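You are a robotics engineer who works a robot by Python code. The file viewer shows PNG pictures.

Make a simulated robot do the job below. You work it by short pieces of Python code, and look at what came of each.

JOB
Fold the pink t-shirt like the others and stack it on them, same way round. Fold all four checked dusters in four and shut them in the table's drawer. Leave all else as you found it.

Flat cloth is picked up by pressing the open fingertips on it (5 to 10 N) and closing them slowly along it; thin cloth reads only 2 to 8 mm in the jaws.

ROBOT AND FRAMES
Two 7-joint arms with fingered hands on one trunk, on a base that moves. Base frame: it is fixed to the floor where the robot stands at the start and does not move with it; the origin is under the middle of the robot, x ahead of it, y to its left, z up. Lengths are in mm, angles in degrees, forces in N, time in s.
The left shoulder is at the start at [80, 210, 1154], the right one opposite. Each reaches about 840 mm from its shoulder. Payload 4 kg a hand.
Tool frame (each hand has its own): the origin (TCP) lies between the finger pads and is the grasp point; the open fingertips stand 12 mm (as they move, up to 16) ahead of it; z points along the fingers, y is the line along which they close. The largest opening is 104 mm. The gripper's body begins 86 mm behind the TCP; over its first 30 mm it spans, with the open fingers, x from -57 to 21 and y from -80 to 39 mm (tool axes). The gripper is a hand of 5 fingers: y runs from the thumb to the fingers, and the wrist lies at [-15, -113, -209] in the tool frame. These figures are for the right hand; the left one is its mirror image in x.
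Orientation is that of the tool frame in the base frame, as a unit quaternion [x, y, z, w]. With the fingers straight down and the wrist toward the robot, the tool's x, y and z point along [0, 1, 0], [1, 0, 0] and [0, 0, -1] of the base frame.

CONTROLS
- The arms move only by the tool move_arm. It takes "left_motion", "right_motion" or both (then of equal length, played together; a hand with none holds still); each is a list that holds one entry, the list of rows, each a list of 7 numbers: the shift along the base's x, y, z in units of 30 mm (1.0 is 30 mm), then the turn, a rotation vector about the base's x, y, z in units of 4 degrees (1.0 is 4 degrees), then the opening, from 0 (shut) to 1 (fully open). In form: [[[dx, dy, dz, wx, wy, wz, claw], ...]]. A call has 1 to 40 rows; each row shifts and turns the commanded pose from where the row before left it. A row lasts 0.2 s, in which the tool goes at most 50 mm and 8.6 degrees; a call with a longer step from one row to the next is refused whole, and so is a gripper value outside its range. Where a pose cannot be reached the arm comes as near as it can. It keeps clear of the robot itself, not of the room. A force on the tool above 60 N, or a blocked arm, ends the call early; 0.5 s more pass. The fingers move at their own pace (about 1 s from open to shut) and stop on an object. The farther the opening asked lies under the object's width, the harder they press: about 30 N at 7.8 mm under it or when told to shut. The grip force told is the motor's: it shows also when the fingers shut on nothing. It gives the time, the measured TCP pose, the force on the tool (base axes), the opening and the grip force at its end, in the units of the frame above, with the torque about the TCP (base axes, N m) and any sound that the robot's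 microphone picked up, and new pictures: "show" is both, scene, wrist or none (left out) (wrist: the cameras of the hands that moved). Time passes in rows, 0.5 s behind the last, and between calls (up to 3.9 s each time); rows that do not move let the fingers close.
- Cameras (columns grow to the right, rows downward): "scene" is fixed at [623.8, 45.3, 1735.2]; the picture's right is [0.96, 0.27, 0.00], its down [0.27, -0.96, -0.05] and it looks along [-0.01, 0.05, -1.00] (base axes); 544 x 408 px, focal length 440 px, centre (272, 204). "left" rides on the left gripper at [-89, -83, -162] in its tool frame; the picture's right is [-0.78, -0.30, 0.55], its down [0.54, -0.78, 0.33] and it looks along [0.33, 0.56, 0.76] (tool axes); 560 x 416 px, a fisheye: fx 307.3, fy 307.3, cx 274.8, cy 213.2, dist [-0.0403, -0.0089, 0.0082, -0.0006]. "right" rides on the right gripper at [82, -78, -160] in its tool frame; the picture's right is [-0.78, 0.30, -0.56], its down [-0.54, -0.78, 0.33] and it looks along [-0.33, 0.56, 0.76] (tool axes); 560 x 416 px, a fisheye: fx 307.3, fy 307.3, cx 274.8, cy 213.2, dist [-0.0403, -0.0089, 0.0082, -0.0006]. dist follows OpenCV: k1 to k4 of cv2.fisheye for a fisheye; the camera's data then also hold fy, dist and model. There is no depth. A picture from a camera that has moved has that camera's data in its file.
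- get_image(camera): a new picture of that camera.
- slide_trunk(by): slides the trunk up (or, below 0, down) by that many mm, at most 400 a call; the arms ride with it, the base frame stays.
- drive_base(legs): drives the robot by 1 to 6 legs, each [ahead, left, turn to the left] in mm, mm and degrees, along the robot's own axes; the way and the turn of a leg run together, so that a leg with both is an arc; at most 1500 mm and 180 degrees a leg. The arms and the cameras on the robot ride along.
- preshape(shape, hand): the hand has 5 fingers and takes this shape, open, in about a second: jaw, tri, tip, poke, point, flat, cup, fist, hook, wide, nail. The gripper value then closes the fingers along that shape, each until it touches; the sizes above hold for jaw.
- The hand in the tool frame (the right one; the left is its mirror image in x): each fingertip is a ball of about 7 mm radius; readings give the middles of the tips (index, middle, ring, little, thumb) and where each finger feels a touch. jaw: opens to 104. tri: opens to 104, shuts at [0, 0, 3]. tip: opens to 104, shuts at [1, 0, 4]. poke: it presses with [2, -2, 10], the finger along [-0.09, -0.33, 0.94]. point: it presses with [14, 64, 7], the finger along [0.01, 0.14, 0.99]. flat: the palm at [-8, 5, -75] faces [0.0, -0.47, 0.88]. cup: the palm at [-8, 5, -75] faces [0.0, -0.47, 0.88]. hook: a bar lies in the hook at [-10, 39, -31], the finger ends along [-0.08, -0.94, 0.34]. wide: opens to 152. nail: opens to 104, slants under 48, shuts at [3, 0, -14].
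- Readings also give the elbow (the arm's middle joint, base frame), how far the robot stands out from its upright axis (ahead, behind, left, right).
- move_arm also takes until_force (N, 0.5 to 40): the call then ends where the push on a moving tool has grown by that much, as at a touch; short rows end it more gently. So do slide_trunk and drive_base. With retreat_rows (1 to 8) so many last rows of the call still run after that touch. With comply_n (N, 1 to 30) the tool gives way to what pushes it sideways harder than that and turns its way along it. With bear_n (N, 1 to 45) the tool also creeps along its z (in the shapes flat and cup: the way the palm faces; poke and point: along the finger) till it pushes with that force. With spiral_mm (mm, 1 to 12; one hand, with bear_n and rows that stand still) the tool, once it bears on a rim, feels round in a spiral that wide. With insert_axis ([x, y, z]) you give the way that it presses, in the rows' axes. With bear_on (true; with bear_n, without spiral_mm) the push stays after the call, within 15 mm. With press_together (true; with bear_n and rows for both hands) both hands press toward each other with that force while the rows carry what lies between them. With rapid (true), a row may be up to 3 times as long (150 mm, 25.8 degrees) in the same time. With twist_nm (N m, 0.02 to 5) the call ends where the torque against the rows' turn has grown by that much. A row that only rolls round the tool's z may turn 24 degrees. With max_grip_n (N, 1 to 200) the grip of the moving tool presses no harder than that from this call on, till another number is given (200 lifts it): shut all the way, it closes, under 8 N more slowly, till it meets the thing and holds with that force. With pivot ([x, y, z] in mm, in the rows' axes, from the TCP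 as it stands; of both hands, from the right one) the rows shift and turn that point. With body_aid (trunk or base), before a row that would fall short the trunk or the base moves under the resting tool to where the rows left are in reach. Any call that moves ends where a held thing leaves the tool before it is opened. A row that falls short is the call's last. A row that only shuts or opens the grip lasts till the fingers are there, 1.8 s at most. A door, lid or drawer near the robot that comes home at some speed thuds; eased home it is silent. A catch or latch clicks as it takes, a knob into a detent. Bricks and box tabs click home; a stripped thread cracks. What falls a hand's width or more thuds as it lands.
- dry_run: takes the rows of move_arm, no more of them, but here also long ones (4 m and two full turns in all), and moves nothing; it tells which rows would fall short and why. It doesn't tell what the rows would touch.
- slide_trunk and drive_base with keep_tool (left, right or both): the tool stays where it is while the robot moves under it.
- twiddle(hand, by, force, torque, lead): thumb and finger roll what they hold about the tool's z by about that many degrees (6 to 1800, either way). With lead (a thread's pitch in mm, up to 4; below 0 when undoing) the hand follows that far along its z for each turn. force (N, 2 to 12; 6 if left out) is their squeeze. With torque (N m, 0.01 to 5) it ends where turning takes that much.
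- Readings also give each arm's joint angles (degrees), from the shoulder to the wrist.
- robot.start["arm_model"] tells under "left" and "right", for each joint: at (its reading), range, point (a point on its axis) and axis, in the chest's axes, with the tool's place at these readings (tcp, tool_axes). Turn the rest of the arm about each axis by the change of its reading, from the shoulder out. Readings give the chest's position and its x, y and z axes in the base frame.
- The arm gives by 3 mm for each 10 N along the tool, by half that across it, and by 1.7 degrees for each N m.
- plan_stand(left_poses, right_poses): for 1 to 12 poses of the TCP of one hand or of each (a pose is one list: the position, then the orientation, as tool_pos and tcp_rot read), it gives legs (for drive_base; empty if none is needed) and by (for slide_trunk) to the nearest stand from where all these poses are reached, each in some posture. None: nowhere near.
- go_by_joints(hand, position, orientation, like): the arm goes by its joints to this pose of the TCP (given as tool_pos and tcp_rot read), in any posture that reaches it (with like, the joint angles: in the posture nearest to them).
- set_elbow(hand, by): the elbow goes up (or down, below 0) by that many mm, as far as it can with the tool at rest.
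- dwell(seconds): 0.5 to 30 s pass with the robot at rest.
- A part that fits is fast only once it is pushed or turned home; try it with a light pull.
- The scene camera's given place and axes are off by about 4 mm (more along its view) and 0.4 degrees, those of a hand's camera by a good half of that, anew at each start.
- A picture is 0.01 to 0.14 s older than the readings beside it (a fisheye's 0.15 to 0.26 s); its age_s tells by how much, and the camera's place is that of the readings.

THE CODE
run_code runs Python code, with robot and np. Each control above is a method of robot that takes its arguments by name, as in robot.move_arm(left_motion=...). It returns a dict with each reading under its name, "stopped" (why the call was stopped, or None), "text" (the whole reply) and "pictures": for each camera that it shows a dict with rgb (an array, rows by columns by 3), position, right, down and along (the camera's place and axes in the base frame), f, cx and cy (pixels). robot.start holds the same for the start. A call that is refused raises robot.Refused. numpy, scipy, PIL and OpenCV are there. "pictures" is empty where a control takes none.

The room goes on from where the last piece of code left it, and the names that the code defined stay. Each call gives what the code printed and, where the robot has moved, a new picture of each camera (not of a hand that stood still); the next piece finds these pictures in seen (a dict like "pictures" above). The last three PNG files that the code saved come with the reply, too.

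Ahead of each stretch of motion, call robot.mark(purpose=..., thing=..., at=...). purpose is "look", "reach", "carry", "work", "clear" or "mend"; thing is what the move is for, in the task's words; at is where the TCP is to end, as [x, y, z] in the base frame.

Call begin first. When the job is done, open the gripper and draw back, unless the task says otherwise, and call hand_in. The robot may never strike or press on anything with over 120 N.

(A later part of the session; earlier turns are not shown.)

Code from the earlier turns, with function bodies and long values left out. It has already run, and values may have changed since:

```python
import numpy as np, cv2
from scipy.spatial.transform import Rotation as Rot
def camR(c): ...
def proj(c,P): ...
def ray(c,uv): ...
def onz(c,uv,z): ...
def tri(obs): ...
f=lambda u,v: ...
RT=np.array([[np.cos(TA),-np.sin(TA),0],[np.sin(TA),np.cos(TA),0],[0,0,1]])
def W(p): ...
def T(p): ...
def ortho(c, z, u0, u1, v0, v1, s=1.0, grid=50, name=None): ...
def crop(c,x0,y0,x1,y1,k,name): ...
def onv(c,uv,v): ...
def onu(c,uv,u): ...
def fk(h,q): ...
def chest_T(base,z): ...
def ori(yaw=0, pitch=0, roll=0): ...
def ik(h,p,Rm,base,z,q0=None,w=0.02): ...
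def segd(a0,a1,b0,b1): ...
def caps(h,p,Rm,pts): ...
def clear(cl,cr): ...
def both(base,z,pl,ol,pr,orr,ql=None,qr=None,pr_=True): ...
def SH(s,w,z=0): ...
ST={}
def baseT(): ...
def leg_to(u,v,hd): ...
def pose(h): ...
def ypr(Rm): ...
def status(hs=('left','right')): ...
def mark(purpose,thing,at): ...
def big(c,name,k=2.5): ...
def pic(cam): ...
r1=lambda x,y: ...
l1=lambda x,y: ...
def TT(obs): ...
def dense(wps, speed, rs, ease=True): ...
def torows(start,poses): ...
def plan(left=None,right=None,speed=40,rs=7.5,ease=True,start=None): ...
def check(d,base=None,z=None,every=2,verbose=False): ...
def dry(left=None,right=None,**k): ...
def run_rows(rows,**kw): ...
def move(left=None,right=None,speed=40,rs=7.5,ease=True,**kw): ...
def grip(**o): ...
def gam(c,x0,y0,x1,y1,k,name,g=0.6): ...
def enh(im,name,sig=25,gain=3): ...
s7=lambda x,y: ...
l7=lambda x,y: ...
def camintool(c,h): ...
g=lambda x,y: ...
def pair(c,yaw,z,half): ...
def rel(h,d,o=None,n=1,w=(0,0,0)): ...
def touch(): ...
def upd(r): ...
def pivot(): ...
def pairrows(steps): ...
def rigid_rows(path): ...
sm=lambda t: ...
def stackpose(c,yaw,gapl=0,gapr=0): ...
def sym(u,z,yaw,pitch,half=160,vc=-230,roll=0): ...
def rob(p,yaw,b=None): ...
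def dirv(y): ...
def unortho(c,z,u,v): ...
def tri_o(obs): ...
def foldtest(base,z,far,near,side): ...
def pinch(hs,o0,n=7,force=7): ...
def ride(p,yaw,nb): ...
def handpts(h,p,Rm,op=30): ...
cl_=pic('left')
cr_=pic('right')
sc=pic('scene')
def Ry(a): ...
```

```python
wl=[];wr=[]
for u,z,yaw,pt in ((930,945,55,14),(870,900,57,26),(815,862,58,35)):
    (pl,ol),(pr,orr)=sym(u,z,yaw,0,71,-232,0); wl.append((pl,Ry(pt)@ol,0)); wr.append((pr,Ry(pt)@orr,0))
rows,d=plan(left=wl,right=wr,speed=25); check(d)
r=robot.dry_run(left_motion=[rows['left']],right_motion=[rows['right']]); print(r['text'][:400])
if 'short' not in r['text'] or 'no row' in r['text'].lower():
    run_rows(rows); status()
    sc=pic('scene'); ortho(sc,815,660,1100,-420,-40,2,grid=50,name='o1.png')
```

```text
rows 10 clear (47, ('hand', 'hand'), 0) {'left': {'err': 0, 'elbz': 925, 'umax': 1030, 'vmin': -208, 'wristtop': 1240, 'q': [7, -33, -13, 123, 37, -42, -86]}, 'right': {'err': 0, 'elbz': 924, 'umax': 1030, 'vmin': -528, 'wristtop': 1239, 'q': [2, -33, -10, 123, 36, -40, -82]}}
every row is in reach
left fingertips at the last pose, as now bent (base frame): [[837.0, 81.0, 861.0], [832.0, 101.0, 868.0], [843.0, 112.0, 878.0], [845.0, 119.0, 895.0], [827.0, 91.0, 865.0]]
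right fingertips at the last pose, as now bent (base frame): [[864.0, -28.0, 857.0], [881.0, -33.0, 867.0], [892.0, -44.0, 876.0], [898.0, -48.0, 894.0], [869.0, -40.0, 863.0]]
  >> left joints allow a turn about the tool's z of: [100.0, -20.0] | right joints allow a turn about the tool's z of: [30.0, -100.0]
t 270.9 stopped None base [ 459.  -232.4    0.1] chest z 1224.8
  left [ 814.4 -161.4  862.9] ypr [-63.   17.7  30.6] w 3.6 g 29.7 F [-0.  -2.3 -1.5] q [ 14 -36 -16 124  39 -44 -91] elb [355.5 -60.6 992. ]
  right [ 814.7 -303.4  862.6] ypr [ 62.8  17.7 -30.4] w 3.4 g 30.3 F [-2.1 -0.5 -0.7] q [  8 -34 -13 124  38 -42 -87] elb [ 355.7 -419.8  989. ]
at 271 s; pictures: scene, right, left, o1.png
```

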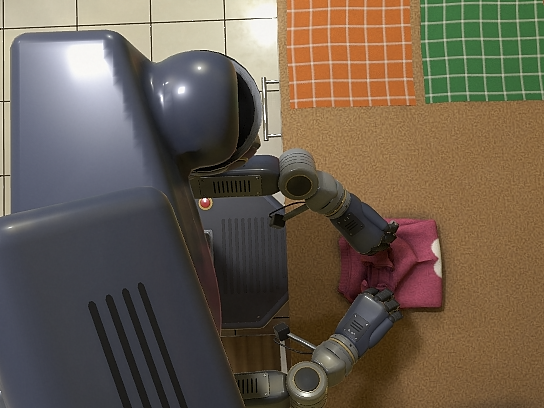

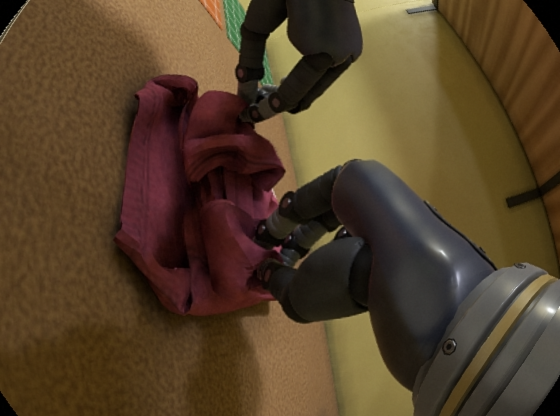

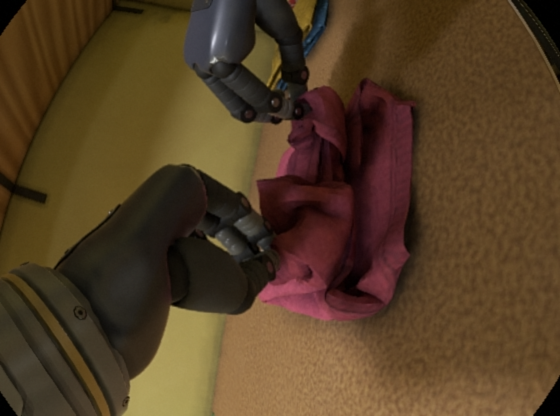

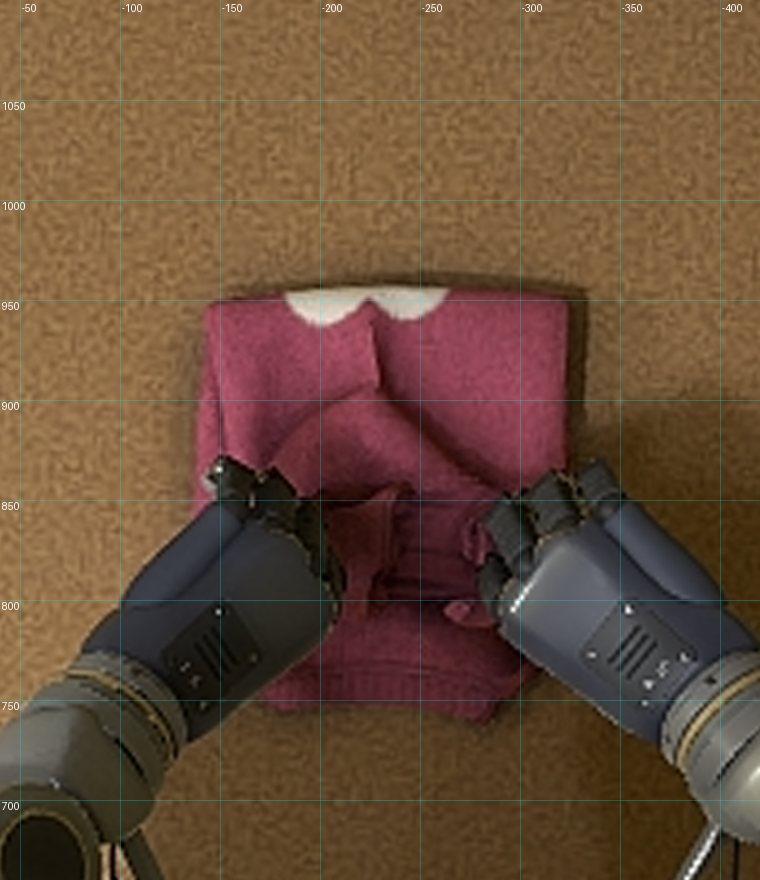

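```python
wl=[];wr=[]
for u,z,yaw,pt in ((785,852,58,38),(762,836,58,40)):
    (pl,ol),(pr,orr)=sym(u,z,yaw,0,71,-232,0); wl.append((pl,Ry(pt)@ol,0)); wr.append((pr,Ry(pt)@orr,0))
rows,d=plan(left=wl,right=wr,speed=16); check(d)
r=robot.dry_run(left_motion=[rows['left']],right_motion=[rows['right']]); print(r['text'][:200])
if r['text'].startswith('every row'):
    run_rows(rows); status()
    sc=pic('scene'); ortho(sc,815,660,1100,-420,-40,2,grid=50,name='o1.png')
```

```text
rows 5 clear (51, ('hand', 'hand'), 0) {'left': {'err': 0, 'elbz': 996, 'umax': 840, 'vmin': -207, 'wristtop': 1063, 'q': [-1, -47, -8, 120, 64, -25, -116]}, 'right': {'err': 0, 'elbz': 993, 'umax': 840, 'vmin': -547, 'wristtop': 1063, 'q': [-10, -47, -6, 120, 59, -19, -107]}}
every row is in reach
left fingertips at the last pose, as now bent (base frame): [[788.0, 65.0, 835.0], [782.0, 85.0, 842.0], [792.0, 96.0, 853.0], [792.0, 102.0, 870.0], [777.0, 74.0, 838.0]]
right 
  >> left joints allow a turn about the tool's z of: [130.0, -10.0] | right joints allow a turn about the tool's z of: [10.0, -130.0]
t 273.3 stopped None base [ 459.  -232.4    0.1] chest z 1224.5
  left [ 763.3 -161.4  835.2] ypr [-64.8  20.1  35.8] w 3.6 g 29.5 F [ 0.2 -3.6 -0.5] q [  -2  -48   -8  120   66  -24 -118] elb [ 304.3  -10.5 1039. ]
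  right [ 762.6 -302.4  835.4] ypr [ 64.5  20.1 -35.4] w 3.4 g 29.8 F [-0.8 -0.9  0.3] q [  -9  -48   -6  120   62  -19 -111] elb [ 309.6 -481.7 1037. ]
at 273 s; pictures: scene, right, left, o1.png
```

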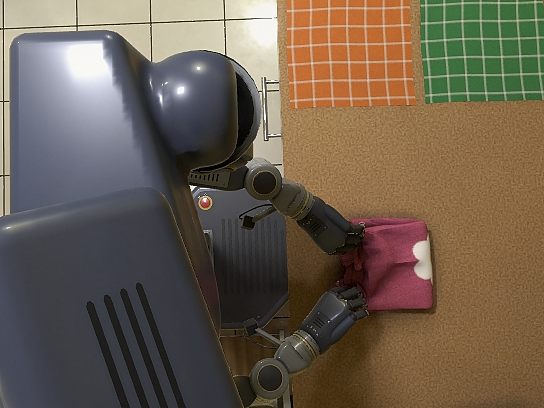

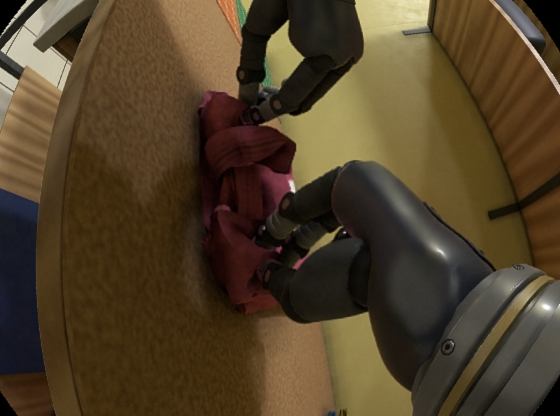

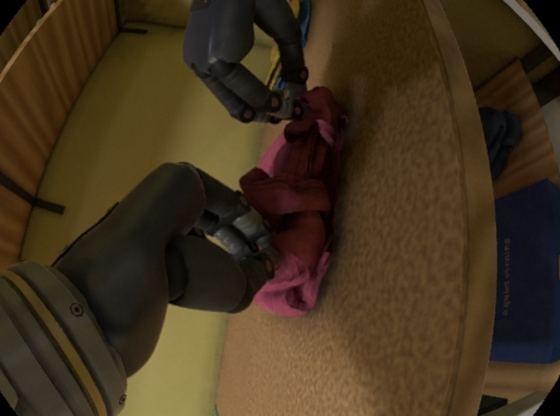

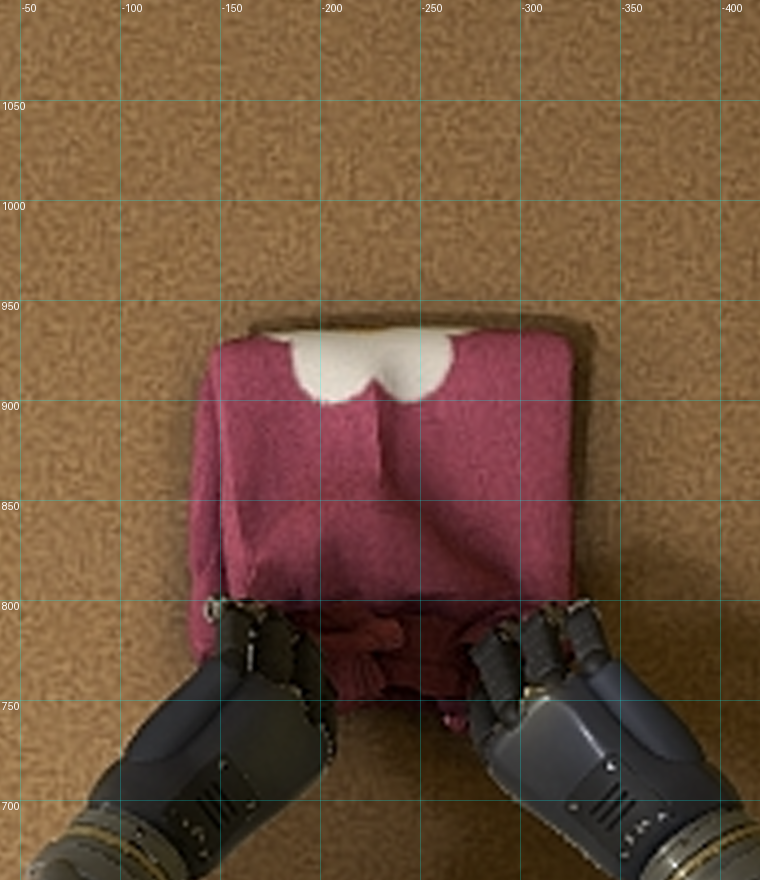

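```python
mark('mend','fold of the pink t-shirt',[850,-161,870])
wl=[];wr=[]
for u,z,yaw,pt in ((800,862,58,37),(852,876,58,32)):
    (pl,ol),(pr,orr)=sym(u,z,yaw,0,71,-232,0); wl.append((pl,Ry(pt)@ol,0)); wr.append((pr,Ry(pt)@orr,0))
rows,d=plan(left=wl,right=wr,speed=22); check(d)
run_rows(rows); status()
sc=pic('scene'); ortho(sc,815,660,1100,-420,-40,2,grid=50,name='o1.png')
```

```text
rows 6 clear (51, ('hand', 'hand'), 0) {'left': {'err': 0, 'elbz': 954, 'umax': 886, 'vmin': -207, 'wristtop': 1088, 'q': [16, -22, -21, 121, 30, -53, -76]}, 'right': {'err': 0, 'elbz': 952, 'umax': 886, 'vmin': -522, 'wristtop': 1088, 'q': [10, -21, -16, 121, 30, -52, -73]}}
  >> left joints allow a turn about the tool's z of: [270.0, -20.0] | right joints allow a turn about the tool's z of: [20.0, -90.0]
t 275.1 stopped None base [ 459.  -232.4    0.1] chest z 1224.3
  left [ 852.2 -161.   875.9] ypr [-61.8  16.2  27.9] w 3.6 g 30.4 F [-0.2 -4.  -1.4] q [ 19 -24 -23 122  30 -53 -77] elb [408.6 -58.7 957. ]
  right [ 852.5 -303.1  876.2] ypr [ 62.3  16.2 -28.3] w 3.4 g 29.9 F [-0.9 -2.8 -1.2] q [ 13 -23 -18 122  30 -52 -76] elb [ 408.5 -415.8  955. ]
at 275 s; pictures: scene, right, left, o1.png
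```

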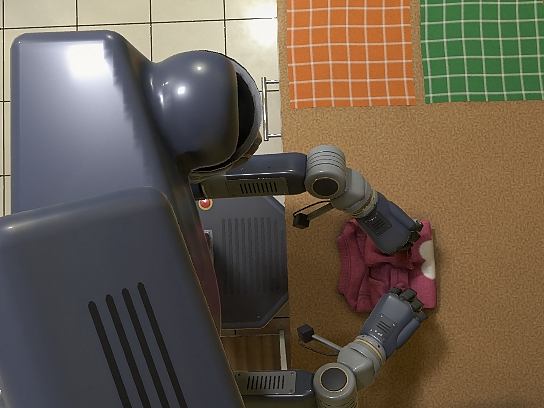

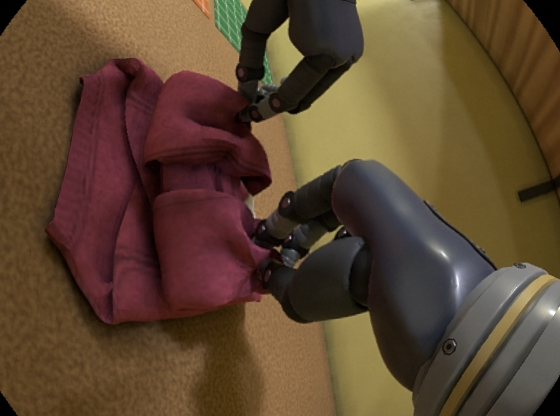

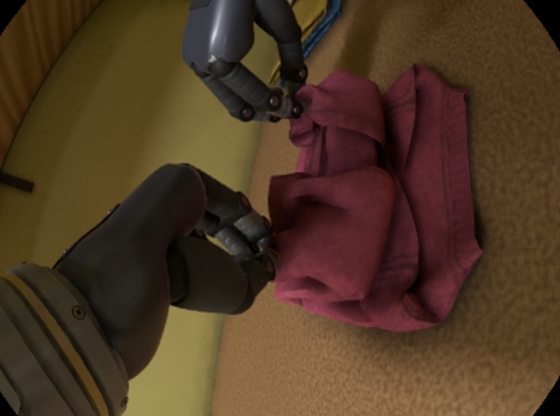

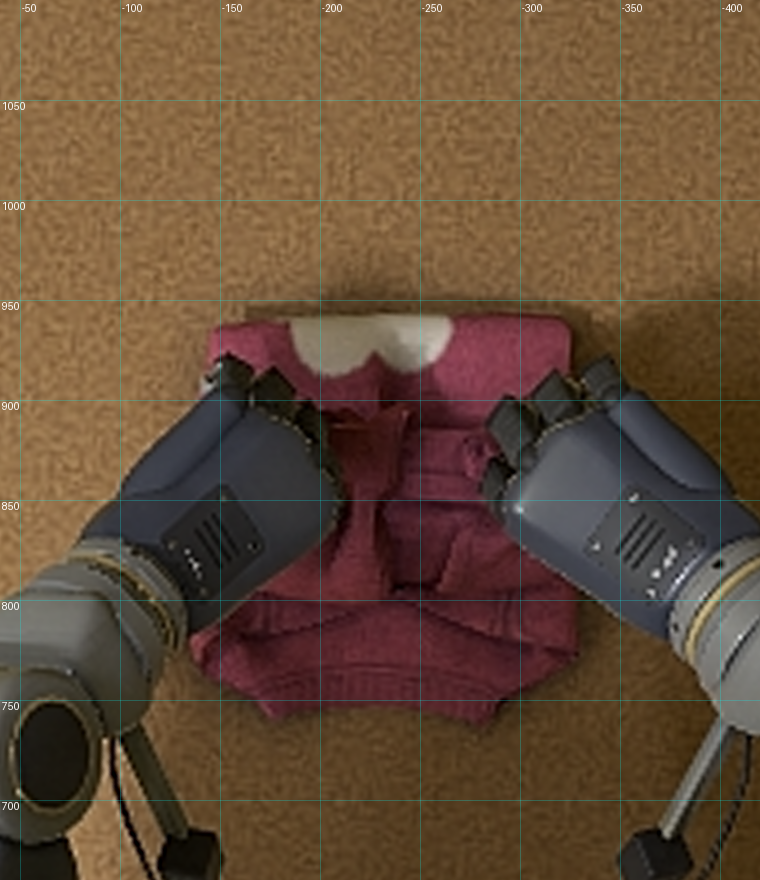

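```python
def hp(lst,half=71,op=0):
    wl=[];wr=[]
    for u,z,yaw,pt in lst:
        (pl,ol),(pr,orr)=sym(u,z,yaw,0,half,-232,0); wl.append((pl,Ry(pt)@ol,op)); wr.append((pr,Ry(pt)@orr,op))
    return wl,wr
wl,wr=hp(((915,945,58,32),(985,998,58,32),(1050,945,58,34)))
rows,d=plan(left=wl,right=wr,speed=28); check(d)
run_rows(rows); status()
sc=pic('scene'); ortho(sc,815,660,1100,-420,-40,2,grid=50,name='o1.png')
```

```text
rows 11 clear (51, ('hand', 'hand'), 0) {'left': {'err': 0, 'elbz': 925, 'umax': 1084, 'vmin': -207, 'wristtop': 1210, 'q': [14, 25, -25, 93, 33, -58, -56]}, 'right': {'err': 0, 'elbz': 925, 'umax': 1084, 'vmin': -530, 'wristtop': 1210, 'q': [10, 24, -20, 93, 33, -59, -57]}}
  >> left joints allow a turn about the tool's z of: [190.0, -230.0] | right joints allow a turn about the tool's z of: [230.0, -190.0]
t 278.4 stopped None base [ 459.  -232.4    0.1] chest z 1225.2
  left [1049.4 -161.2  945.7] ypr [-62.7  17.4  29.7] w 3.5 g 29.5 F [ 0.7 -1.9 -1.5] q [ 17  24 -30  95  34 -58 -54] elb [640.8  20.1 945. ]
  right [1048.9 -303.   944.5] ypr [ 62.2  17.3 -29.6] w 3.4 g 30.0 F [ 1.4 -2.6 -1.5] q [ 11  23 -22  95  32 -59 -56] elb [ 636.4 -468.   942. ]
at 278 s; pictures: scene, right, left, o1.png
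```

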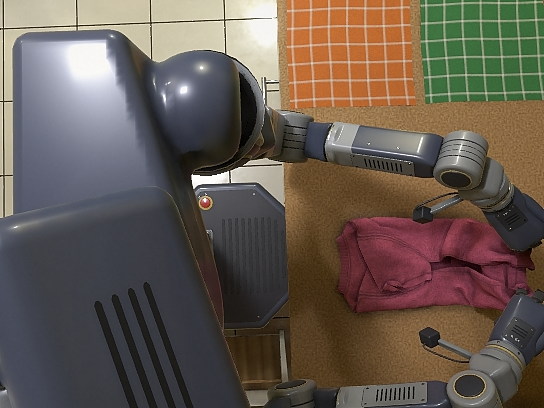

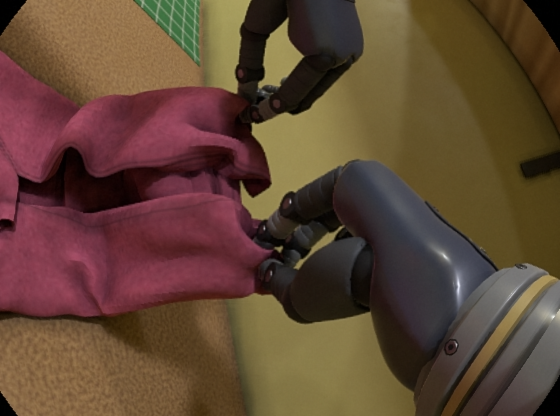

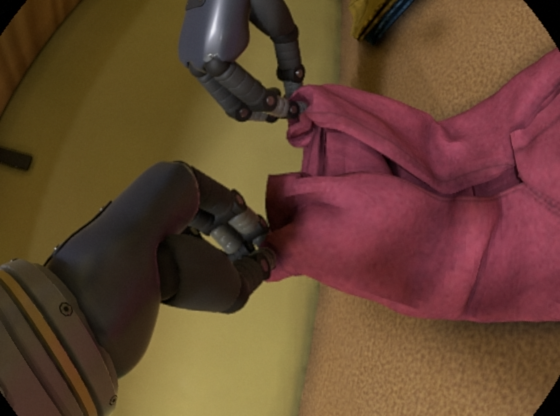

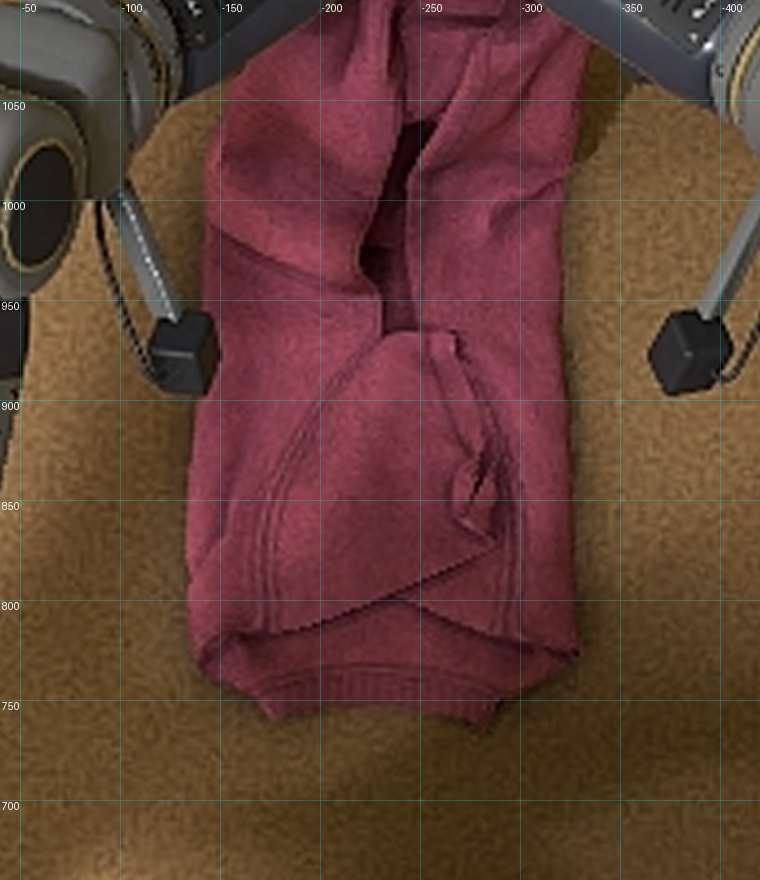

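```python
mark('work','fold the pink t-shirt in half',[848,-161,862])
wl,wr=hp(((995,945,56,38),(915,905,54,44),(850,866,52,48)),half=72)
rows,d=plan(left=wl,right=wr,speed=26); check(d)
r=robot.dry_run(left_motion=[rows['left']],right_motion=[rows['right']]); print(r['text'][:100])
if r['text'].startswith('every row'):
    run_rows(rows); status()
    sc=pic('scene'); ortho(sc,815,660,1100,-420,-40,2,grid=50,name='o1.png')
```

```text
rows 10 clear (52, ('hand', 'hand'), 0) {'left': {'err': 0, 'elbz': 927, 'umax': 1069, 'vmin': -206, 'wristtop': 1149, 'q': [5, -33, -12, 114, 65, -25, -113]}, 'right': {'err': 0, 'elbz': 926, 'umax': 1069, 'vmin': -529, 'wristtop': 1149, 'q': [-5, -32, -7, 114, 61, -19, -106]}}
every row is in reach
left fingertips at the last pose, as now bent (base frame): [[871.0, 95.0, 867
  >> left joints allow a turn about the tool's z of: [160.0, -10.0] | right joints allow a turn about the tool's z of: [20.0, -160.0]
t 280.9 stopped None base [ 459.  -232.4    0.1] chest z 1225.2
  left [ 849.7 -159.1  865.7] ypr [-62.4  27.   41.2] w 3.5 g 30.5 F [ 1.  -3.2 -0.5] q [   8  -34  -13  115   65  -26 -116] elb [355.9 -42.9 989. ]
  right [ 849.6 -303.9  866.5] ypr [ 62.6  27.1 -41.1] w 3.2 g 29.7 F [ 0.8 -2.3 -0.7] q [   2  -34  -10  115   65  -23 -112] elb [ 357.5 -437.2  987. ]
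at 281 s; pictures: scene, right, left, o1.png
```

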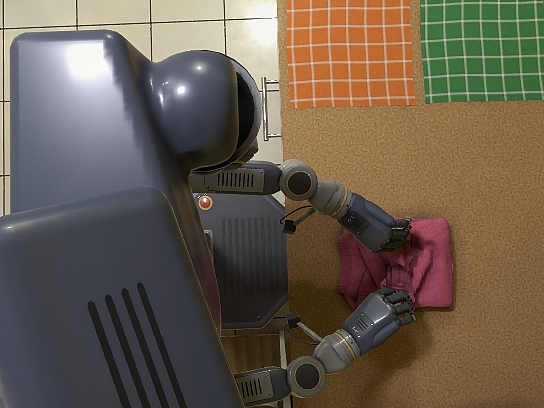

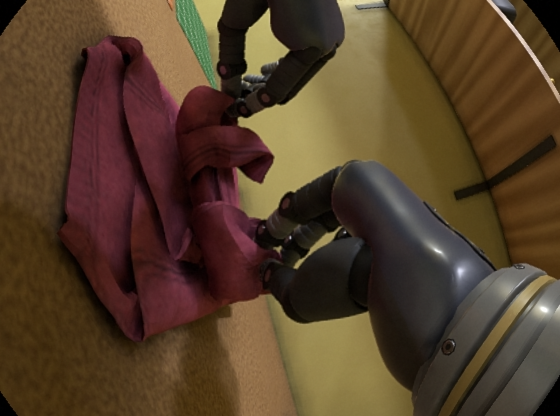

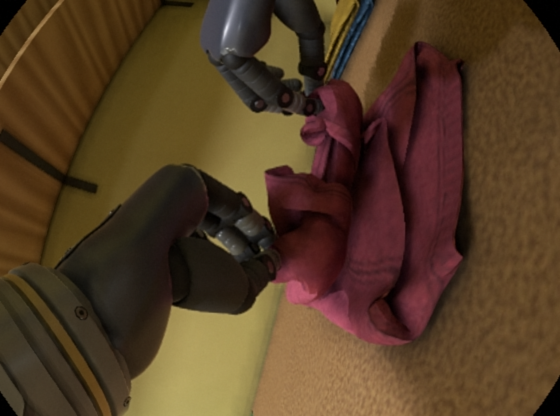

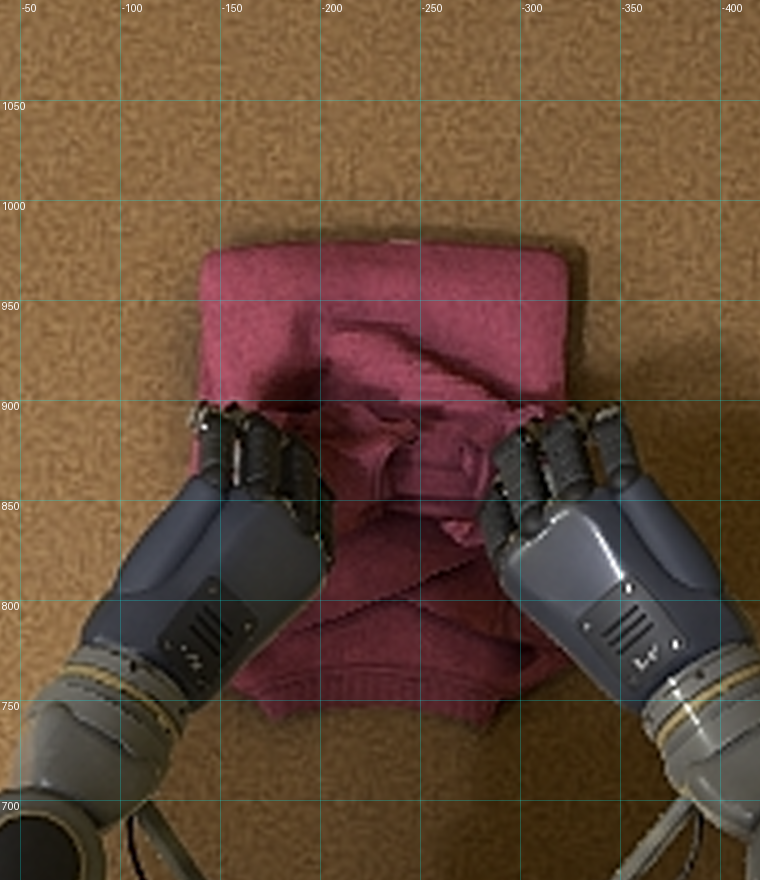

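```python
wl,wr=hp(((826,848,52,48),),half=73)
rows,d=plan(left=wl,right=wr,speed=14,ease=False)
for h in rows: rows[h]+=rel(h,[0,0,0],30)+rel(h,[-14,0,-2],36)+rel(h,[-18,0,3],36)
run_rows(rows); status()
mark('clear','pink t-shirt',[830,-150,930])
wl=[];wr=[]
for u,z,yaw,pt,half in ((785,880,50,42,80),(830,940,40,15,82)):
    (pl,ol),(pr,orr)=sym(u,z,yaw,0,half,-232,0); wl.append((pl,Ry(pt)@ol,40)); wr.append((pr,Ry(pt)@orr,40))
rows,d=plan(left=wl,right=wr,speed=35); check(d)
run_rows(rows); status()
sc=pic('scene'); ortho(sc,815,660,1100,-420,-40,2,grid=50,name='o1.png')
```

```text
>> left joints allow a turn about the tool's z of: [150.0, -10.0] | right joints allow a turn about the tool's z of: [20.0, -150.0]
t 284.2 stopped None base [ 459.  -232.4    0.1] chest z 1225.5
  left [ 794.  -159.9  848.9] ypr [-62.4  27.   41.2] w 35.8 g 0.1 F [ 0.9 -1.7 -1.5] q [   3  -46  -10  115   91  -22 -143] elb [ 312.4  -27.8 1030. ]
  right [ 794.8 -305.8  848.5] ypr [ 62.7  27.4 -41.5] w 35.6 g 0.2 F [ 0.4 -0.6  0.1] q [  -3  -45   -8  115   96  -19 -145] elb [ 315.  -455.1 1027. ]
rows 6 clear (63, ('up', 'up'), 2) {'left': {'err': 0, 'elbz': 951, 'umax': 876, 'vmin': -205, 'wristtop': 1182, 'q': [60, -22, -63, 133, 7, -81, -47]}, 'right': {'err': 0, 'elbz': 946, 'umax': 876, 'vmin': -505, 'wristtop': 1182, 'q': [55, -19, -61, 134, 8, -81, -44]}}
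  >> left hand out of reach, approached as far as the arm can: row 5 (row 5: joint 1, 5 at its end (1 is at the shoulder); short by 22.0 mm and 7.0 degrees) | right hand out of reach, approached as far as the arm can: row 5 (row 5: joint 1, 5 at its end (1 is at the shoulder); short by 22.0 mm and 7.0 degrees) | left joints allow a turn about the tool's z of: [0.0, -100.0] | right joints allow a turn about the tool's z of: [90.0, 0.0]
t 288.1 stopped None base [ 459.  -232.3    0.1] chest z 1224.9
  left [ 801.  -149.6  926.8] ypr [-46.   17.3  18.3] w 39.5 g 0.1 F [-0.1 -3.  -1.5] q [-107  -58   43  138  164   57 -133] elb [ 603.3  233.8 1078. ]
  right [ 799.4 -313.7  927.1] ypr [ 46.3  17.2 -18.3] w 39.3 g 0.0 F [-0.6 -1.5 -0.6] q [-107  -59   42  138  164   57 -133] elb [ 602.6 -697.6 1081. ]
at 288 s; pictures: scene, right, left, o1.png
```

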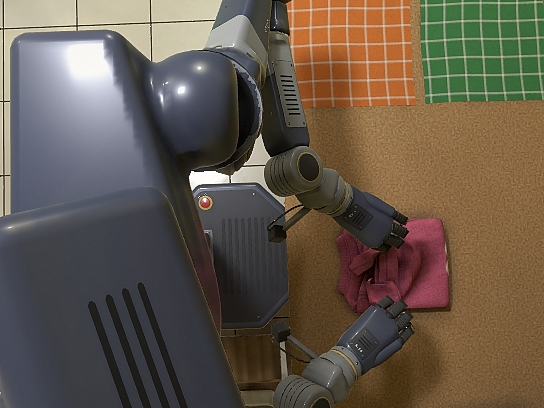

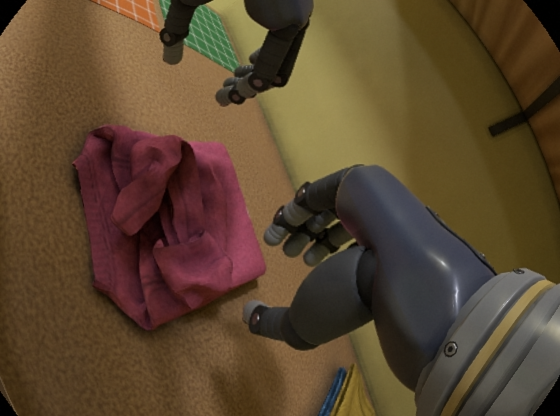

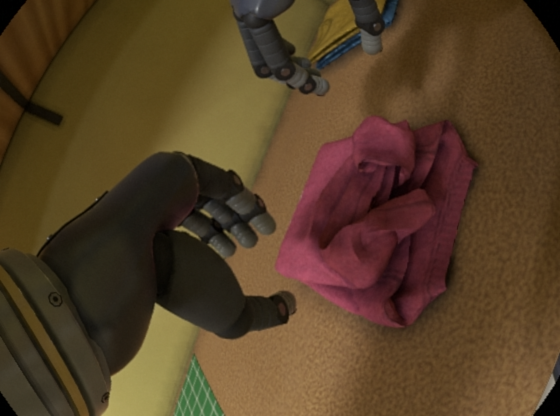

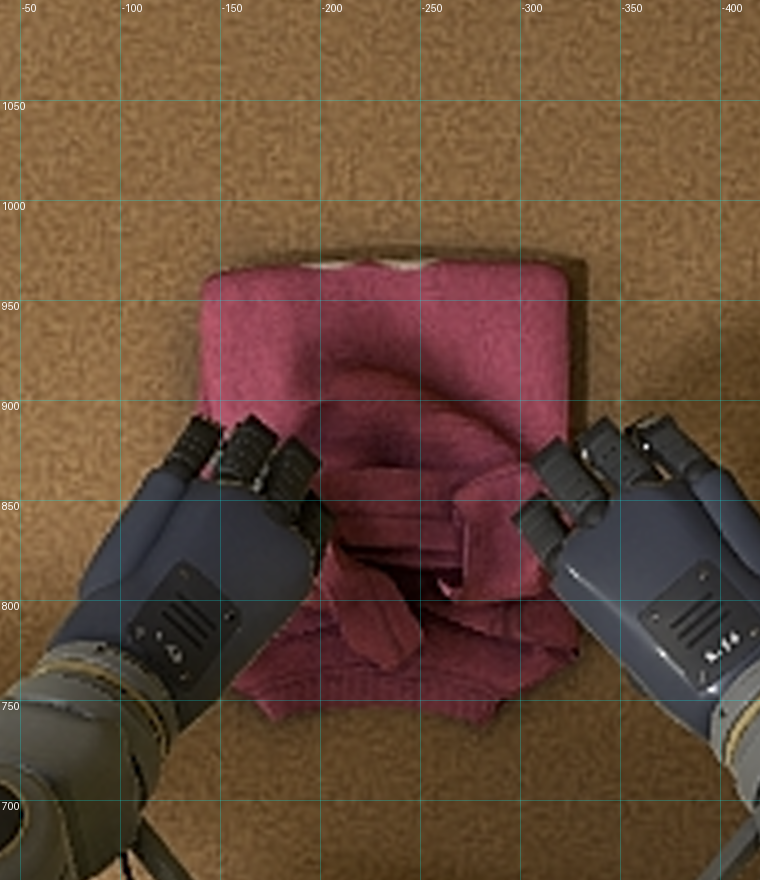

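```python
def Rz(a): return Rot.from_euler('z',a,degrees=True).as_matrix()
def pair(c,hd,yaw,pt,half):
    Q=Rz(hd); c=np.array(c,float)
    return (c+Q@[0,half,0],Q@Ry(pt)@ori(-yaw,0,0)),(c+Q@[0,-half,0],Q@Ry(pt)@ori(yaw,0,0))
seq=[((957,-231,816),0,-8),((950,-231,950),0,10),((960,-300,1070),0,25),((1060,-520,1075),4,35),((1150,-627,1060),5.6,40),((1050,-637,950),5.6,45),((940,-648,858),5.6,50)]
for base,z in (((470,-240,-22),1225),((470,-240,-30),1225),((470,-240,-25),1290)):
  ql=np.array([10,30,-20,90,20,-90,0.]); qr=np.array([10,30,-20,90,30,-90,-30.])
  print(base,z)
  for c,hd,pt in seq:
    (pl,ol),(pr,orr)=pair(c,hd,30,pt,67); print(c,end=' ')
    ql,qr=both(base,z,pl,ol,pr,orr,ql,qr)
```

```text
(470, -240, -22) 1225
(957, -231, 816)  L [ 25   3  -7 104  16 -82 -23] 0 R [-19  36 -27  65  24 -69  -8] 0 clear (20, ('cam', 'cam')) elb z 925 973
(950, -231, 950)  L [ 24   3  -8 129  14 -88 -21] 0 R [-17  33 -28  93  15 -76  -4] 0 clear (20, ('cam', 'cam')) elb z 925 965
(960, -300, 1070)  L [ 10  22 -17 135  -3 -97  -6] 0 R [ -8  38 -23 106  21 -80 -13] 0 clear (20, ('cam', 'cam')) elb z 940 979
(1060, -520, 1075)  L [-13  44 -28  89 -28 -78  24] 0 R [  8  50  -6  72  52 -69 -59] 0 clear (20, ('cam', 'cam')) elb z 999 1019
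(1150, -627, 1060)  L [-22  64 -29  44 -35 -59  44] 0 R [  10   79    6    9   66  -58 -101] 0 clear (20, ('cam', 'cam')) elb z 1077 1150
(1050, -637, 950)  L [-27  48 -38  49 -50 -66  63] 0 R [  15   48    9   42   70  -67 -106] 0 clear (20, ('cam', 'cam')) elb z 1013 1012
(940, -648, 858)  L [-42  43 -44  37 -58 -76  84] 0 R [  22   32   15   48   78  -78 -122] 0 clear (20, ('cam', 'cam')) elb z 995 960
(470, -240, -30) 1225
(957, -231, 816)  L [ 30  -1   1 109  18 -83 -28] 0 R [-28  42 -27  56  27 -66 -10] 0 clear (20, ('cam', 'cam')) elb z 926 991
(950, -231, 950)  L [ 30  -2   1 133  18 -89 -26] 0 R [-25  38 -28  86  18 -73  -5] 0 clear (20, ('cam', 'cam')) elb z 926 978
(960, -300, 1070)  L [ 15  18 -10 141  -2 -99 -10] 0 R [-16  42 -24  99  22 -77 -14] 0 clear (20, ('cam', 'cam')) elb z 934 991
(1060, -520, 1075)  L [ -7  39 -24  96 -30 -80  20] 0 R [ -1  55  -7  63  53 -65 -61] 0 clear (20, ('cam', 'cam')) elb z 982 1038
(1150, -627, 1060)  L [-13  57 -25  56 -37 -62  38] 0 R [   1   83    7    2   67  -53 -105] 17 clear (20, ('cam', 'cam')) elb z 1047 1169
(1050, -637, 950)  L [-19  41 -34  60 -54 -68  59] 0 R [   6   56   10   30   71  -64 -111] 0 clear (20, ('cam', 'cam')) elb z 989 1040
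(940, -648, 858)  L [-33  36 -41  47 -62 -79  80] 0 R [  13   37   15   40   78  -74 -125] 0 clear (20, ('cam', 'cam')) elb z 974 975
(470, -240, -25) 1290
(957, -231, 816)  L [ 26  -2  -3  96  17 -70 -29] 0 R [-24  37 -27  52  26 -57 -12] 0 clear (20, ('cam', 'cam')) elb z 991 1039
(950, -231, 950)  L [ 25  -9  -3 124  16 -72 -28] 0 R [-20  28 -27  85  14 -65  -8] 0 clear (20, ('cam', 'cam')) elb z 998 1017
(960, -300, 1070)  L [ 13   1 -15 135  -5 -77  -9] 0 R [-11  29 -24 102  19 -69 -18] 0 clear (20, ('cam', 'cam')) elb z 990 1020
(1060, -520, 1075)  L [-12  33 -24  89 -35 -70  28] 0 R [  5  46  -7  66  55 -61 -67] 0 clear (20, ('cam', 'cam')) elb z 1030 1067
(1150, -627, 1060)  L [-20  56 -26  44 -43 -54  50] 0 R [   7   77    8    2   70  -53 -112] 11 clear (20, ('cam', 'cam')) elb z 1108 1203
(1050, -637, 950)  L [-27  44 -35  42 -58 -62  73] 0 R [  12   52   12   23   75  -63 -122] 0 clear (20, ('cam', 'cam')) elb z 1062 1092
(940, -648, 858)  L [-48  44 -38  17 -62 -72  98] 0 R [  21   38   16   25   79  -75 -139] 0 clear (20, ('cam', 'cam')) elb z 1064 1043
at 288 s; pictures: none, as the robot has not moved
```

```python
NB=(468,-240,-20)
Rc,cc=chest_T(NB,1225)
def sweep(h,q0,q1,other):
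    for s in np.linspace(0,1,9):
        q=q0+(q1-q0)*s; a,Rm,pts=fk(h,q); p=Rc@a+cc; Rm=Rc@Rm; pts=pts@Rc.T+cc
        cp=caps(h,p,Rm,pts); cl=clear(cp,other)
        print('  ',round(s,2),'tcp',np.round(p),'elb',np.round(pts[3]),'wr',np.round(pts[5]),'zmin',round(min(min(a_[2],b_[2])-r_ for a_,b_,r_ in cp.values())),cl)
def capq(h,q):
    a,Rm,pts=fk(h,q); return caps(h,Rc@a+cc,Rc@Rm,pts@Rc.T+cc)
qL=np.array(ST['left_joint angles'],float); qR=np.array(ST['right_joint angles'],float)
(pl,ol),(pr,orr)=pair((945,-231,930),0,30,-3,85)
tl,tr=both(NB,1225,pl,ol,pr,orr,np.array([22,5,-8,125,15,-90,-20.]),np.array([-15,33,-28,90,15,-76,-4.]))
print('left first'); sweep('left',qL,tl,capq('right',qR))
print('then right'); sweep('right',qR,tr,capq('left',tl))
```

```text
L [  24   12   -6  120   18 -101  -19] 0 R [-14  38 -25  86  23 -86  -5] 0 clear (56, ('cam', 'cam')) elb z 928 978
left first
   0.0 tcp [ 812. -279.  928.] elb [ 758.  149. 1079.] wr [ 696. -145. 1088.] zmin 903 (80, ('hand', 'hand'))
   0.12 tcp [ 821. -321.  976.] elb [ 684.  157. 1041.] wr [ 697. -142. 1072.] zmin 948 (70, ('fing', 'hand'))
   0.25 tcp [ 820. -350. 1032.] elb [ 617.  138. 1008.] wr [ 701. -145. 1062.] zmin 946 (53, ('fing', 'hand'))
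   0.38 tcp [ 811. -370. 1074.] elb [568.  98. 979.] wr [ 712. -154. 1059.] zmin 917 (55, ('fing', 'hand'))
   0.5 tcp [ 805. -387. 1084.] elb [543.  45. 956.] wr [ 734. -161. 1063.] zmin 894 (51, ('fing', 'hand'))
   0.62 tcp [ 822. -391. 1057.] elb [544.  -7. 939.] wr [ 765. -160. 1074.] zmin 877 (43, ('fing', 'hand'))
   0.75 tcp [ 867. -360. 1006.] elb [570. -48. 928.] wr [ 802. -147. 1092.] zmin 866 (78, ('fing', 'hand'))
   0.88 tcp [ 920. -275.  956.] elb [610. -69. 925.] wr [ 837. -119. 1116.] zmin 863 (164, ('hand', 'hand'))
   1.0 tcp [ 945. -146.  930.] elb [656. -64. 928.] wr [ 865.  -76. 1144.] zmin 866 (217, ('up', 'cam'))
then right
   0.0 tcp [ 755. -432.  929.] elb [ 440. -727. 1082.] wr [ 581. -461. 1089.] zmin 903 (217, ('cam', 'up'))
   0.12 tcp [ 782. -375.  940.] elb [ 399. -683. 1031.] wr [ 584. -447. 1052.] zmin 912 (183, ('hand', 'cam'))
   0.25 tcp [ 798. -307.  971.] elb [ 379. -626.  988.] wr [ 594. -419. 1025.] zmin 926 (129, ('hand', 'cam'))
   0.38 tcp [ 801. -233. 1009.] elb [ 383. -565.  955.] wr [ 618. -386. 1012.] zmin 893 (62, ('fing', 'cam'))
   0.5 tcp [ 799. -165. 1035.] elb [ 411. -509.  934.] wr [ 656. -355. 1015.] zmin 872 (9, ('hand', 'cam'))
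   0.62 tcp [ 804. -118. 1032.] elb [ 459. -469.  925.] wr [ 706. -335. 1033.] zmin 863 (-18, ('hand', 'cam'))
   0.75 tcp [ 834. -115.  997.] elb [ 520. -451.  929.] wr [ 762. -332. 1063.] zmin 867 (-16, ('hand', 'cam'))
   0.88 tcp [ 889. -179.  951.] elb [ 583. -459.  947.] wr [ 817. -349. 1101.] zmin 885 (-1, ('hand', 'hand'))
   1.0 tcp [ 945. -316.  930.] elb [ 637. -490.  978.] wr [ 865. -386. 1144.] zmin 902 (56, ('cam', 'cam'))
at 288 s; pictures: none, as the robot has not moved
```

```python
for v_,yw in ((-70,-25),(-40,-20)):
    pl=np.array([955,v_,930.]); ol=ori(yw,-3,0)
    pr=np.array([945,-330,930.]); orr=ori(30,-3,0)
    tl,tr=both(NB,1225,pl,ol,pr,orr,np.array([22,5,-8,125,15,-90,-20.]),np.array([-15,33,-28,90,15,-76,-4.]))
    print('then right'); sweep('right',qR,tr,capq('left',tl))
sweep('left',qL,tl,capq('right',qR))
```

```text
L [  33   14    0  118   20 -103  -28] 0 R [-13  38 -25  86  22 -87  -7] 0 clear (129, ('cam', 'cam')) elb z 929 977
then right
   0.0 tcp [ 755. -432.  929.] elb [ 440. -727. 1082.] wr [ 581. -461. 1089.] zmin 903 (222, ('cam', 'up'))
   0.12 tcp [ 782. -375.  941.] elb [ 398. -683. 1031.] wr [ 584. -447. 1052.] zmin 913 (191, ('cam', 'up'))
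   0.25 tcp [ 798. -308.  972.] elb [ 378. -625.  988.] wr [ 594. -420. 1025.] zmin 926 (161, ('cam', 'up'))
   0.38 tcp [ 802. -235. 1011.] elb [ 382. -564.  955.] wr [ 618. -387. 1013.] zmin 893 (108, ('fing', 'cam'))
   0.5 tcp [ 800. -168. 1037.] elb [ 410. -509.  934.] wr [ 656. -357. 1016.] zmin 872 (45, ('fing', 'cam'))
   0.62 tcp [ 806. -123. 1033.] elb [ 459. -470.  925.] wr [ 706. -339. 1034.] zmin 863 (15, ('hand', 'cam'))
   0.75 tcp [ 837. -122.  996.] elb [ 519. -453.  929.] wr [ 762. -338. 1065.] zmin 867 (2, ('hand', 'cam'))
   0.88 tcp [ 892. -190.  950.] elb [ 581. -461.  947.] wr [ 816. -356. 1103.] zmin 885 (70, ('hand', 'cam'))
   1.0 tcp [ 945. -330.  930.] elb [ 635. -494.  977.] wr [ 864. -394. 1145.] zmin 902 (129, ('cam', 'cam'))
 L [  35   14    2  118   20 -103  -28] 0 R [-13  38 -25  86  22 -87  -7] 0 clear (151, ('cam', 'cam')) elb z 930 977
then right
   0.0 tcp [ 755. -432.  929.] elb [ 440. -727. 1082.] wr [ 581. -461. 1089.] zmin 903 (223, ('cam', 'up'))
   0.12 tcp [ 782. -375.  941.] elb [ 398. -683. 1031.] wr [ 584. -447. 1052.] zmin 913 (192, ('cam', 'up'))
   0.25 tcp [ 798. -308.  972.] elb [ 378. -625.  988.] wr [ 594. -420. 1025.] zmin 926 (162, ('cam', 'up'))
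   0.38 tcp [ 802. -235. 1011.] elb [ 382. -564.  955.] wr [ 618. -387. 1013.] zmin 893 (127, ('fing', 'cam'))
   0.5 tcp [ 800. -168. 1037.] elb [ 410. -509.  934.] wr [ 656. -357. 1016.] zmin 872 (61, ('fing', 'cam'))
   0.62 tcp [ 806. -123. 1033.] elb [ 459. -470.  925.] wr [ 706. -339. 1034.] zmin 863 (33, ('fing', 'cam'))
   0.75 tcp [ 837. -122.  996.] elb [ 519. -453.  929.] wr [ 762. -338. 1065.] zmin 867 (19, ('hand', 'cam'))
   0.88 tcp [ 892. -190.  950.] elb [ 581. -461.  947.] wr [ 816. -356. 1103.] zmin 885 (85, ('hand', 'cam'))
   1.0 tcp [ 945. -330.  930.] elb [ 635. -494.  977.] wr [ 864. -394. 1145.] zmin 902 (151, ('cam', 'cam'))
   0.0 tcp [ 812. -279.  928.] elb [ 758.  149. 1079.] wr [ 696. -145. 1088.] zmin 903 (80, ('hand', 'hand'))
   0.12 tcp [ 833. -315.  978.] elb [ 678.  158. 1040.] wr [ 702. -140. 1073.] zmin 951 (81, ('hand', 'hand'))
   0.25 tcp [ 846. -335. 1035.] elb [ 606.  136. 1006.] wr [ 711. -140. 1063.] zmin 944 (82, ('fing', 'hand'))
   0.38 tcp [ 850. -346. 1075.] elb [555.  90. 977.] wr [ 728. -142. 1059.] zmin 915 (94, ('fing', 'hand'))
   0.5 tcp [ 860. -353. 1082.] elb [533.  33. 954.] wr [ 755. -140. 1062.] zmin 892 (101, ('fing', 'hand'))
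   0.62 tcp [ 889. -341. 1052.] elb [541. -22. 937.] wr [ 788. -126. 1073.] zmin 875 (116, ('fing', 'hand'))
   0.75 tcp [ 935. -287. 1002.] elb [573. -60. 927.] wr [ 823.  -97. 1091.] zmin 865 (171, ('hand', 'hand'))
   0.88 tcp [ 969. -180.  953.] elb [619. -72. 925.] wr [ 851.  -51. 1115.] zmin 863 (210, ('up', 'cam'))
   1.0 tcp [955. -40. 930.] elb [664. -56. 930.] wr [ 864.    9. 1145.] zmin 868 (223, ('up', 'cam'))
at 288 s; pictures: none, as the robot has not moved
```

```python
def quat(Rm): return [float(x) for x in Rot.from_matrix(RT@Rm).as_quat()]
def goj(h,p,Rm,like):
    r=upd(robot.go_by_joints(hand=h,position=[float(x) for x in W(p)],orientation=quat(Rm),like=[float(x) for x in like]))
    extra=[l for l in r['text'].split('\n') if not l.startswith(('t:','left_','right_','trunk','robot x','stands','chest'))]; print('  >>',' | '.join(extra))
mark('reach','fold edge of the pink t-shirt',[957,-165,816])
upd(robot.drive_base(legs=[leg_to(*NB)])); status()
goj('left',[960,-25,930],ori(-18,-3,0),[35,14,2,118,20,-103,-28]); status(['left'])
goj('right',[945,-330,930],ori(30,-3,0),[-13,38,-25,86,22,-87,-7]); status()
sc=pic('scene'); ortho(sc,815,660,1100,-420,-40,2,grid=50,name='o1.png')
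```

```text
t 289.8 stopped None base [ 465.1 -237.3  -20.2] chest z 1224.9
  left [ 816.6 -279.2  927.2] ypr [-66.2  17.3  18.3] w 39.5 g 0.1 F [ 0.2 -3.6 -1.6] q [-107  -58   42  138  164   57 -134] elb [ 763.   148.9 1078. ]
  right [ 759.  -432.5  927.2] ypr [ 26.2  17.1 -18.3] w 39.3 g 0.1 F [ 0.1 -1.2 -1.1] q [-107  -59   42  138  164   57 -133] elb [ 442.3 -725.9 1081. ]
  >> 
t 295.3 stopped None base [ 465.2 -237.4  -20.2] chest z 1225.1
  left [960.1 -25.3 930.4] ypr [-18.   -2.9   0.2] w 39.5 g 0.1 F [-0.9 -1.3 -0.6] q [  36   14    5  118   20 -103  -29] elb [670.8 -56.8 930. ]
  >> 
t 299.8 stopped None base [ 465.2 -237.4  -20.2] chest z 1224.3
  left [960.3 -24.7 929.7] ypr [-18.   -2.9  -0. ] w 39.5 g 0.1 F [-0.6 -0.4 -1.1] q [  36   14    5  118   20 -104  -29] elb [670.8 -56.8 929. ]
  right [ 945.2 -329.7  929.6] ypr [30.1 -3.   0.2] w 39.3 g 0.1 F [-2.4  0.4 -0.9] q [-13  37 -24  88  22 -87  -7] elb [ 635.1 -491.7  973. ]
at 300 s; pictures: scene, right, left, o1.png
```

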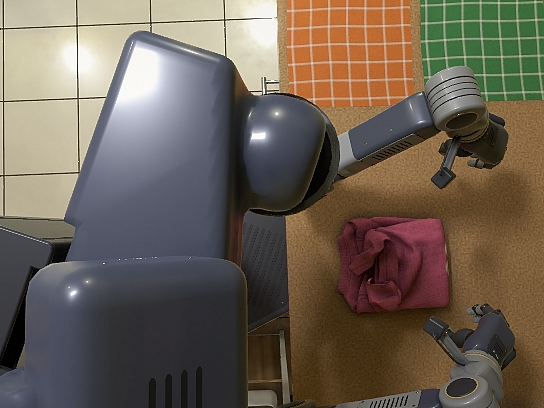

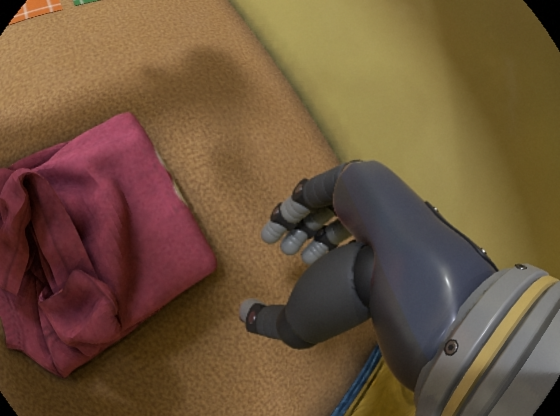

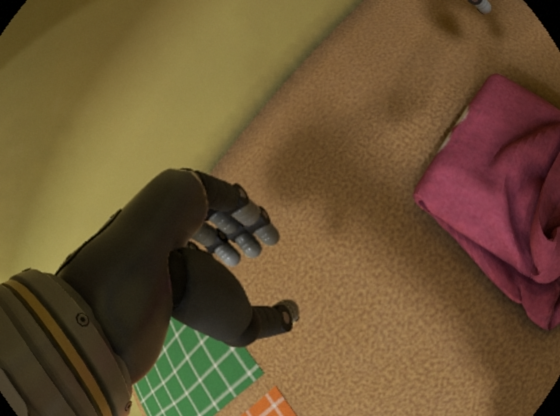

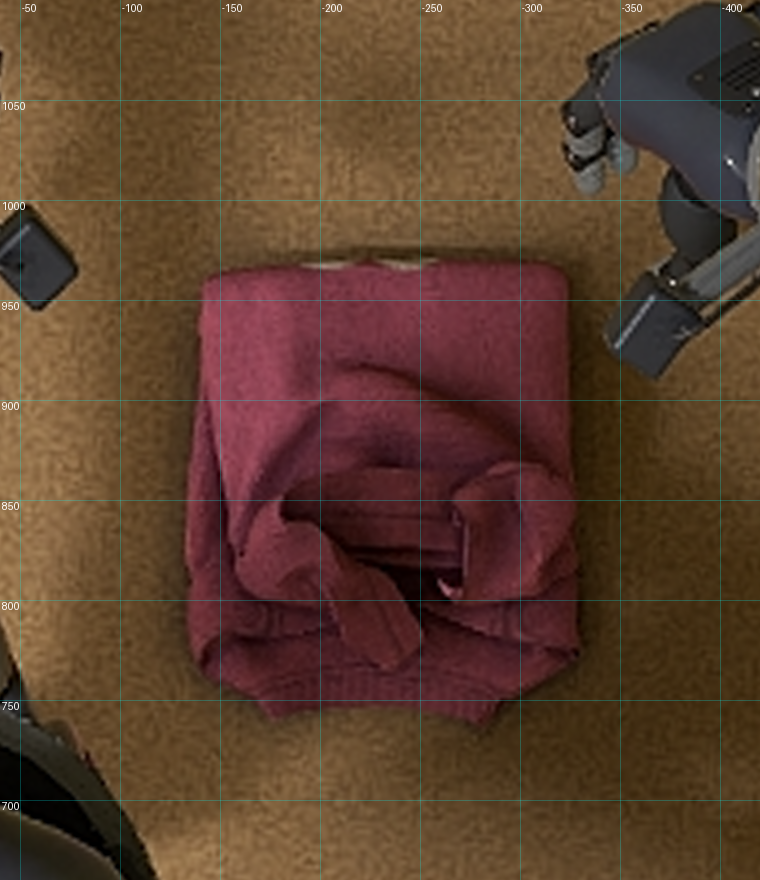

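```python
cl_=pic('left'); cr_=pic('right')
print(TT([(cl_,(416,192)),(cr_,(132,113)),(sc,proj(sc,W([963,-143,815]))[0])]))
print(TT([(cl_,(495,74)),(cr_,(216,269)),(sc,proj(sc,W([966,-321,815]))[0])]))
ol=Ry(-8)@ori(-30); orr=Ry(-8)@ori(30)
rows,d=plan(left=[([957,-150,885],ol,40),([955,-166,850],ol,40),([955,-166,824],ol,40)],right=[([955,-305,885],orr,40),([958,-298,850],orr,40),([958,-298,824],orr,40)],speed=[40,28,16]); check(d)
r=robot.dry_run(left_motion=[rows['left']],right_motion=[rows['right']]); print(r['text'][:600])
```

```text
(array([ 954.3, -142.9,  835.5]), [array([-0.4, -0.5]), array([ 0.1, -0. ]), array([-0.4, -0.1])])
(array([ 960.3, -318.7,  824.6]), [array([0., 0.]), array([ 1.9, -0.6]), array([-1. , -0.2])])
rows 8 clear (18, ('cam', 'cam'), 6) {'left': {'err': 0, 'elbz': 924, 'umax': 1025, 'vmin': -223, 'wristtop': 1202, 'q': [20, 6, -6, 104, 15, -83, -21]}, 'right': {'err': 0, 'elbz': 972, 'umax': 1027, 'vmin': -551, 'wristtop': 1202, 'q': [-18, 36, -25, 67, 23, -71, -8]}}
every row is in reach
left fingertips at the last pose, as now bent (base frame): [[984.0, 122.0, 818.0], [988.0, 138.0, 816.0], [993.0, 155.0, 819.0], [999.0, 169.0, 830.0], [932.0, 139.0, 825.0]]
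right fingertips at the last pose, as now bent (base frame): [[1016.0, 33.0, 818.0], [1029.0, 21.0, 816.0], [1042.0, 11.0, 819.0], [1056.0, 2.0, 830.0], [984.0, -12.0, 825.0]]
at 300 s; pictures: scene
```

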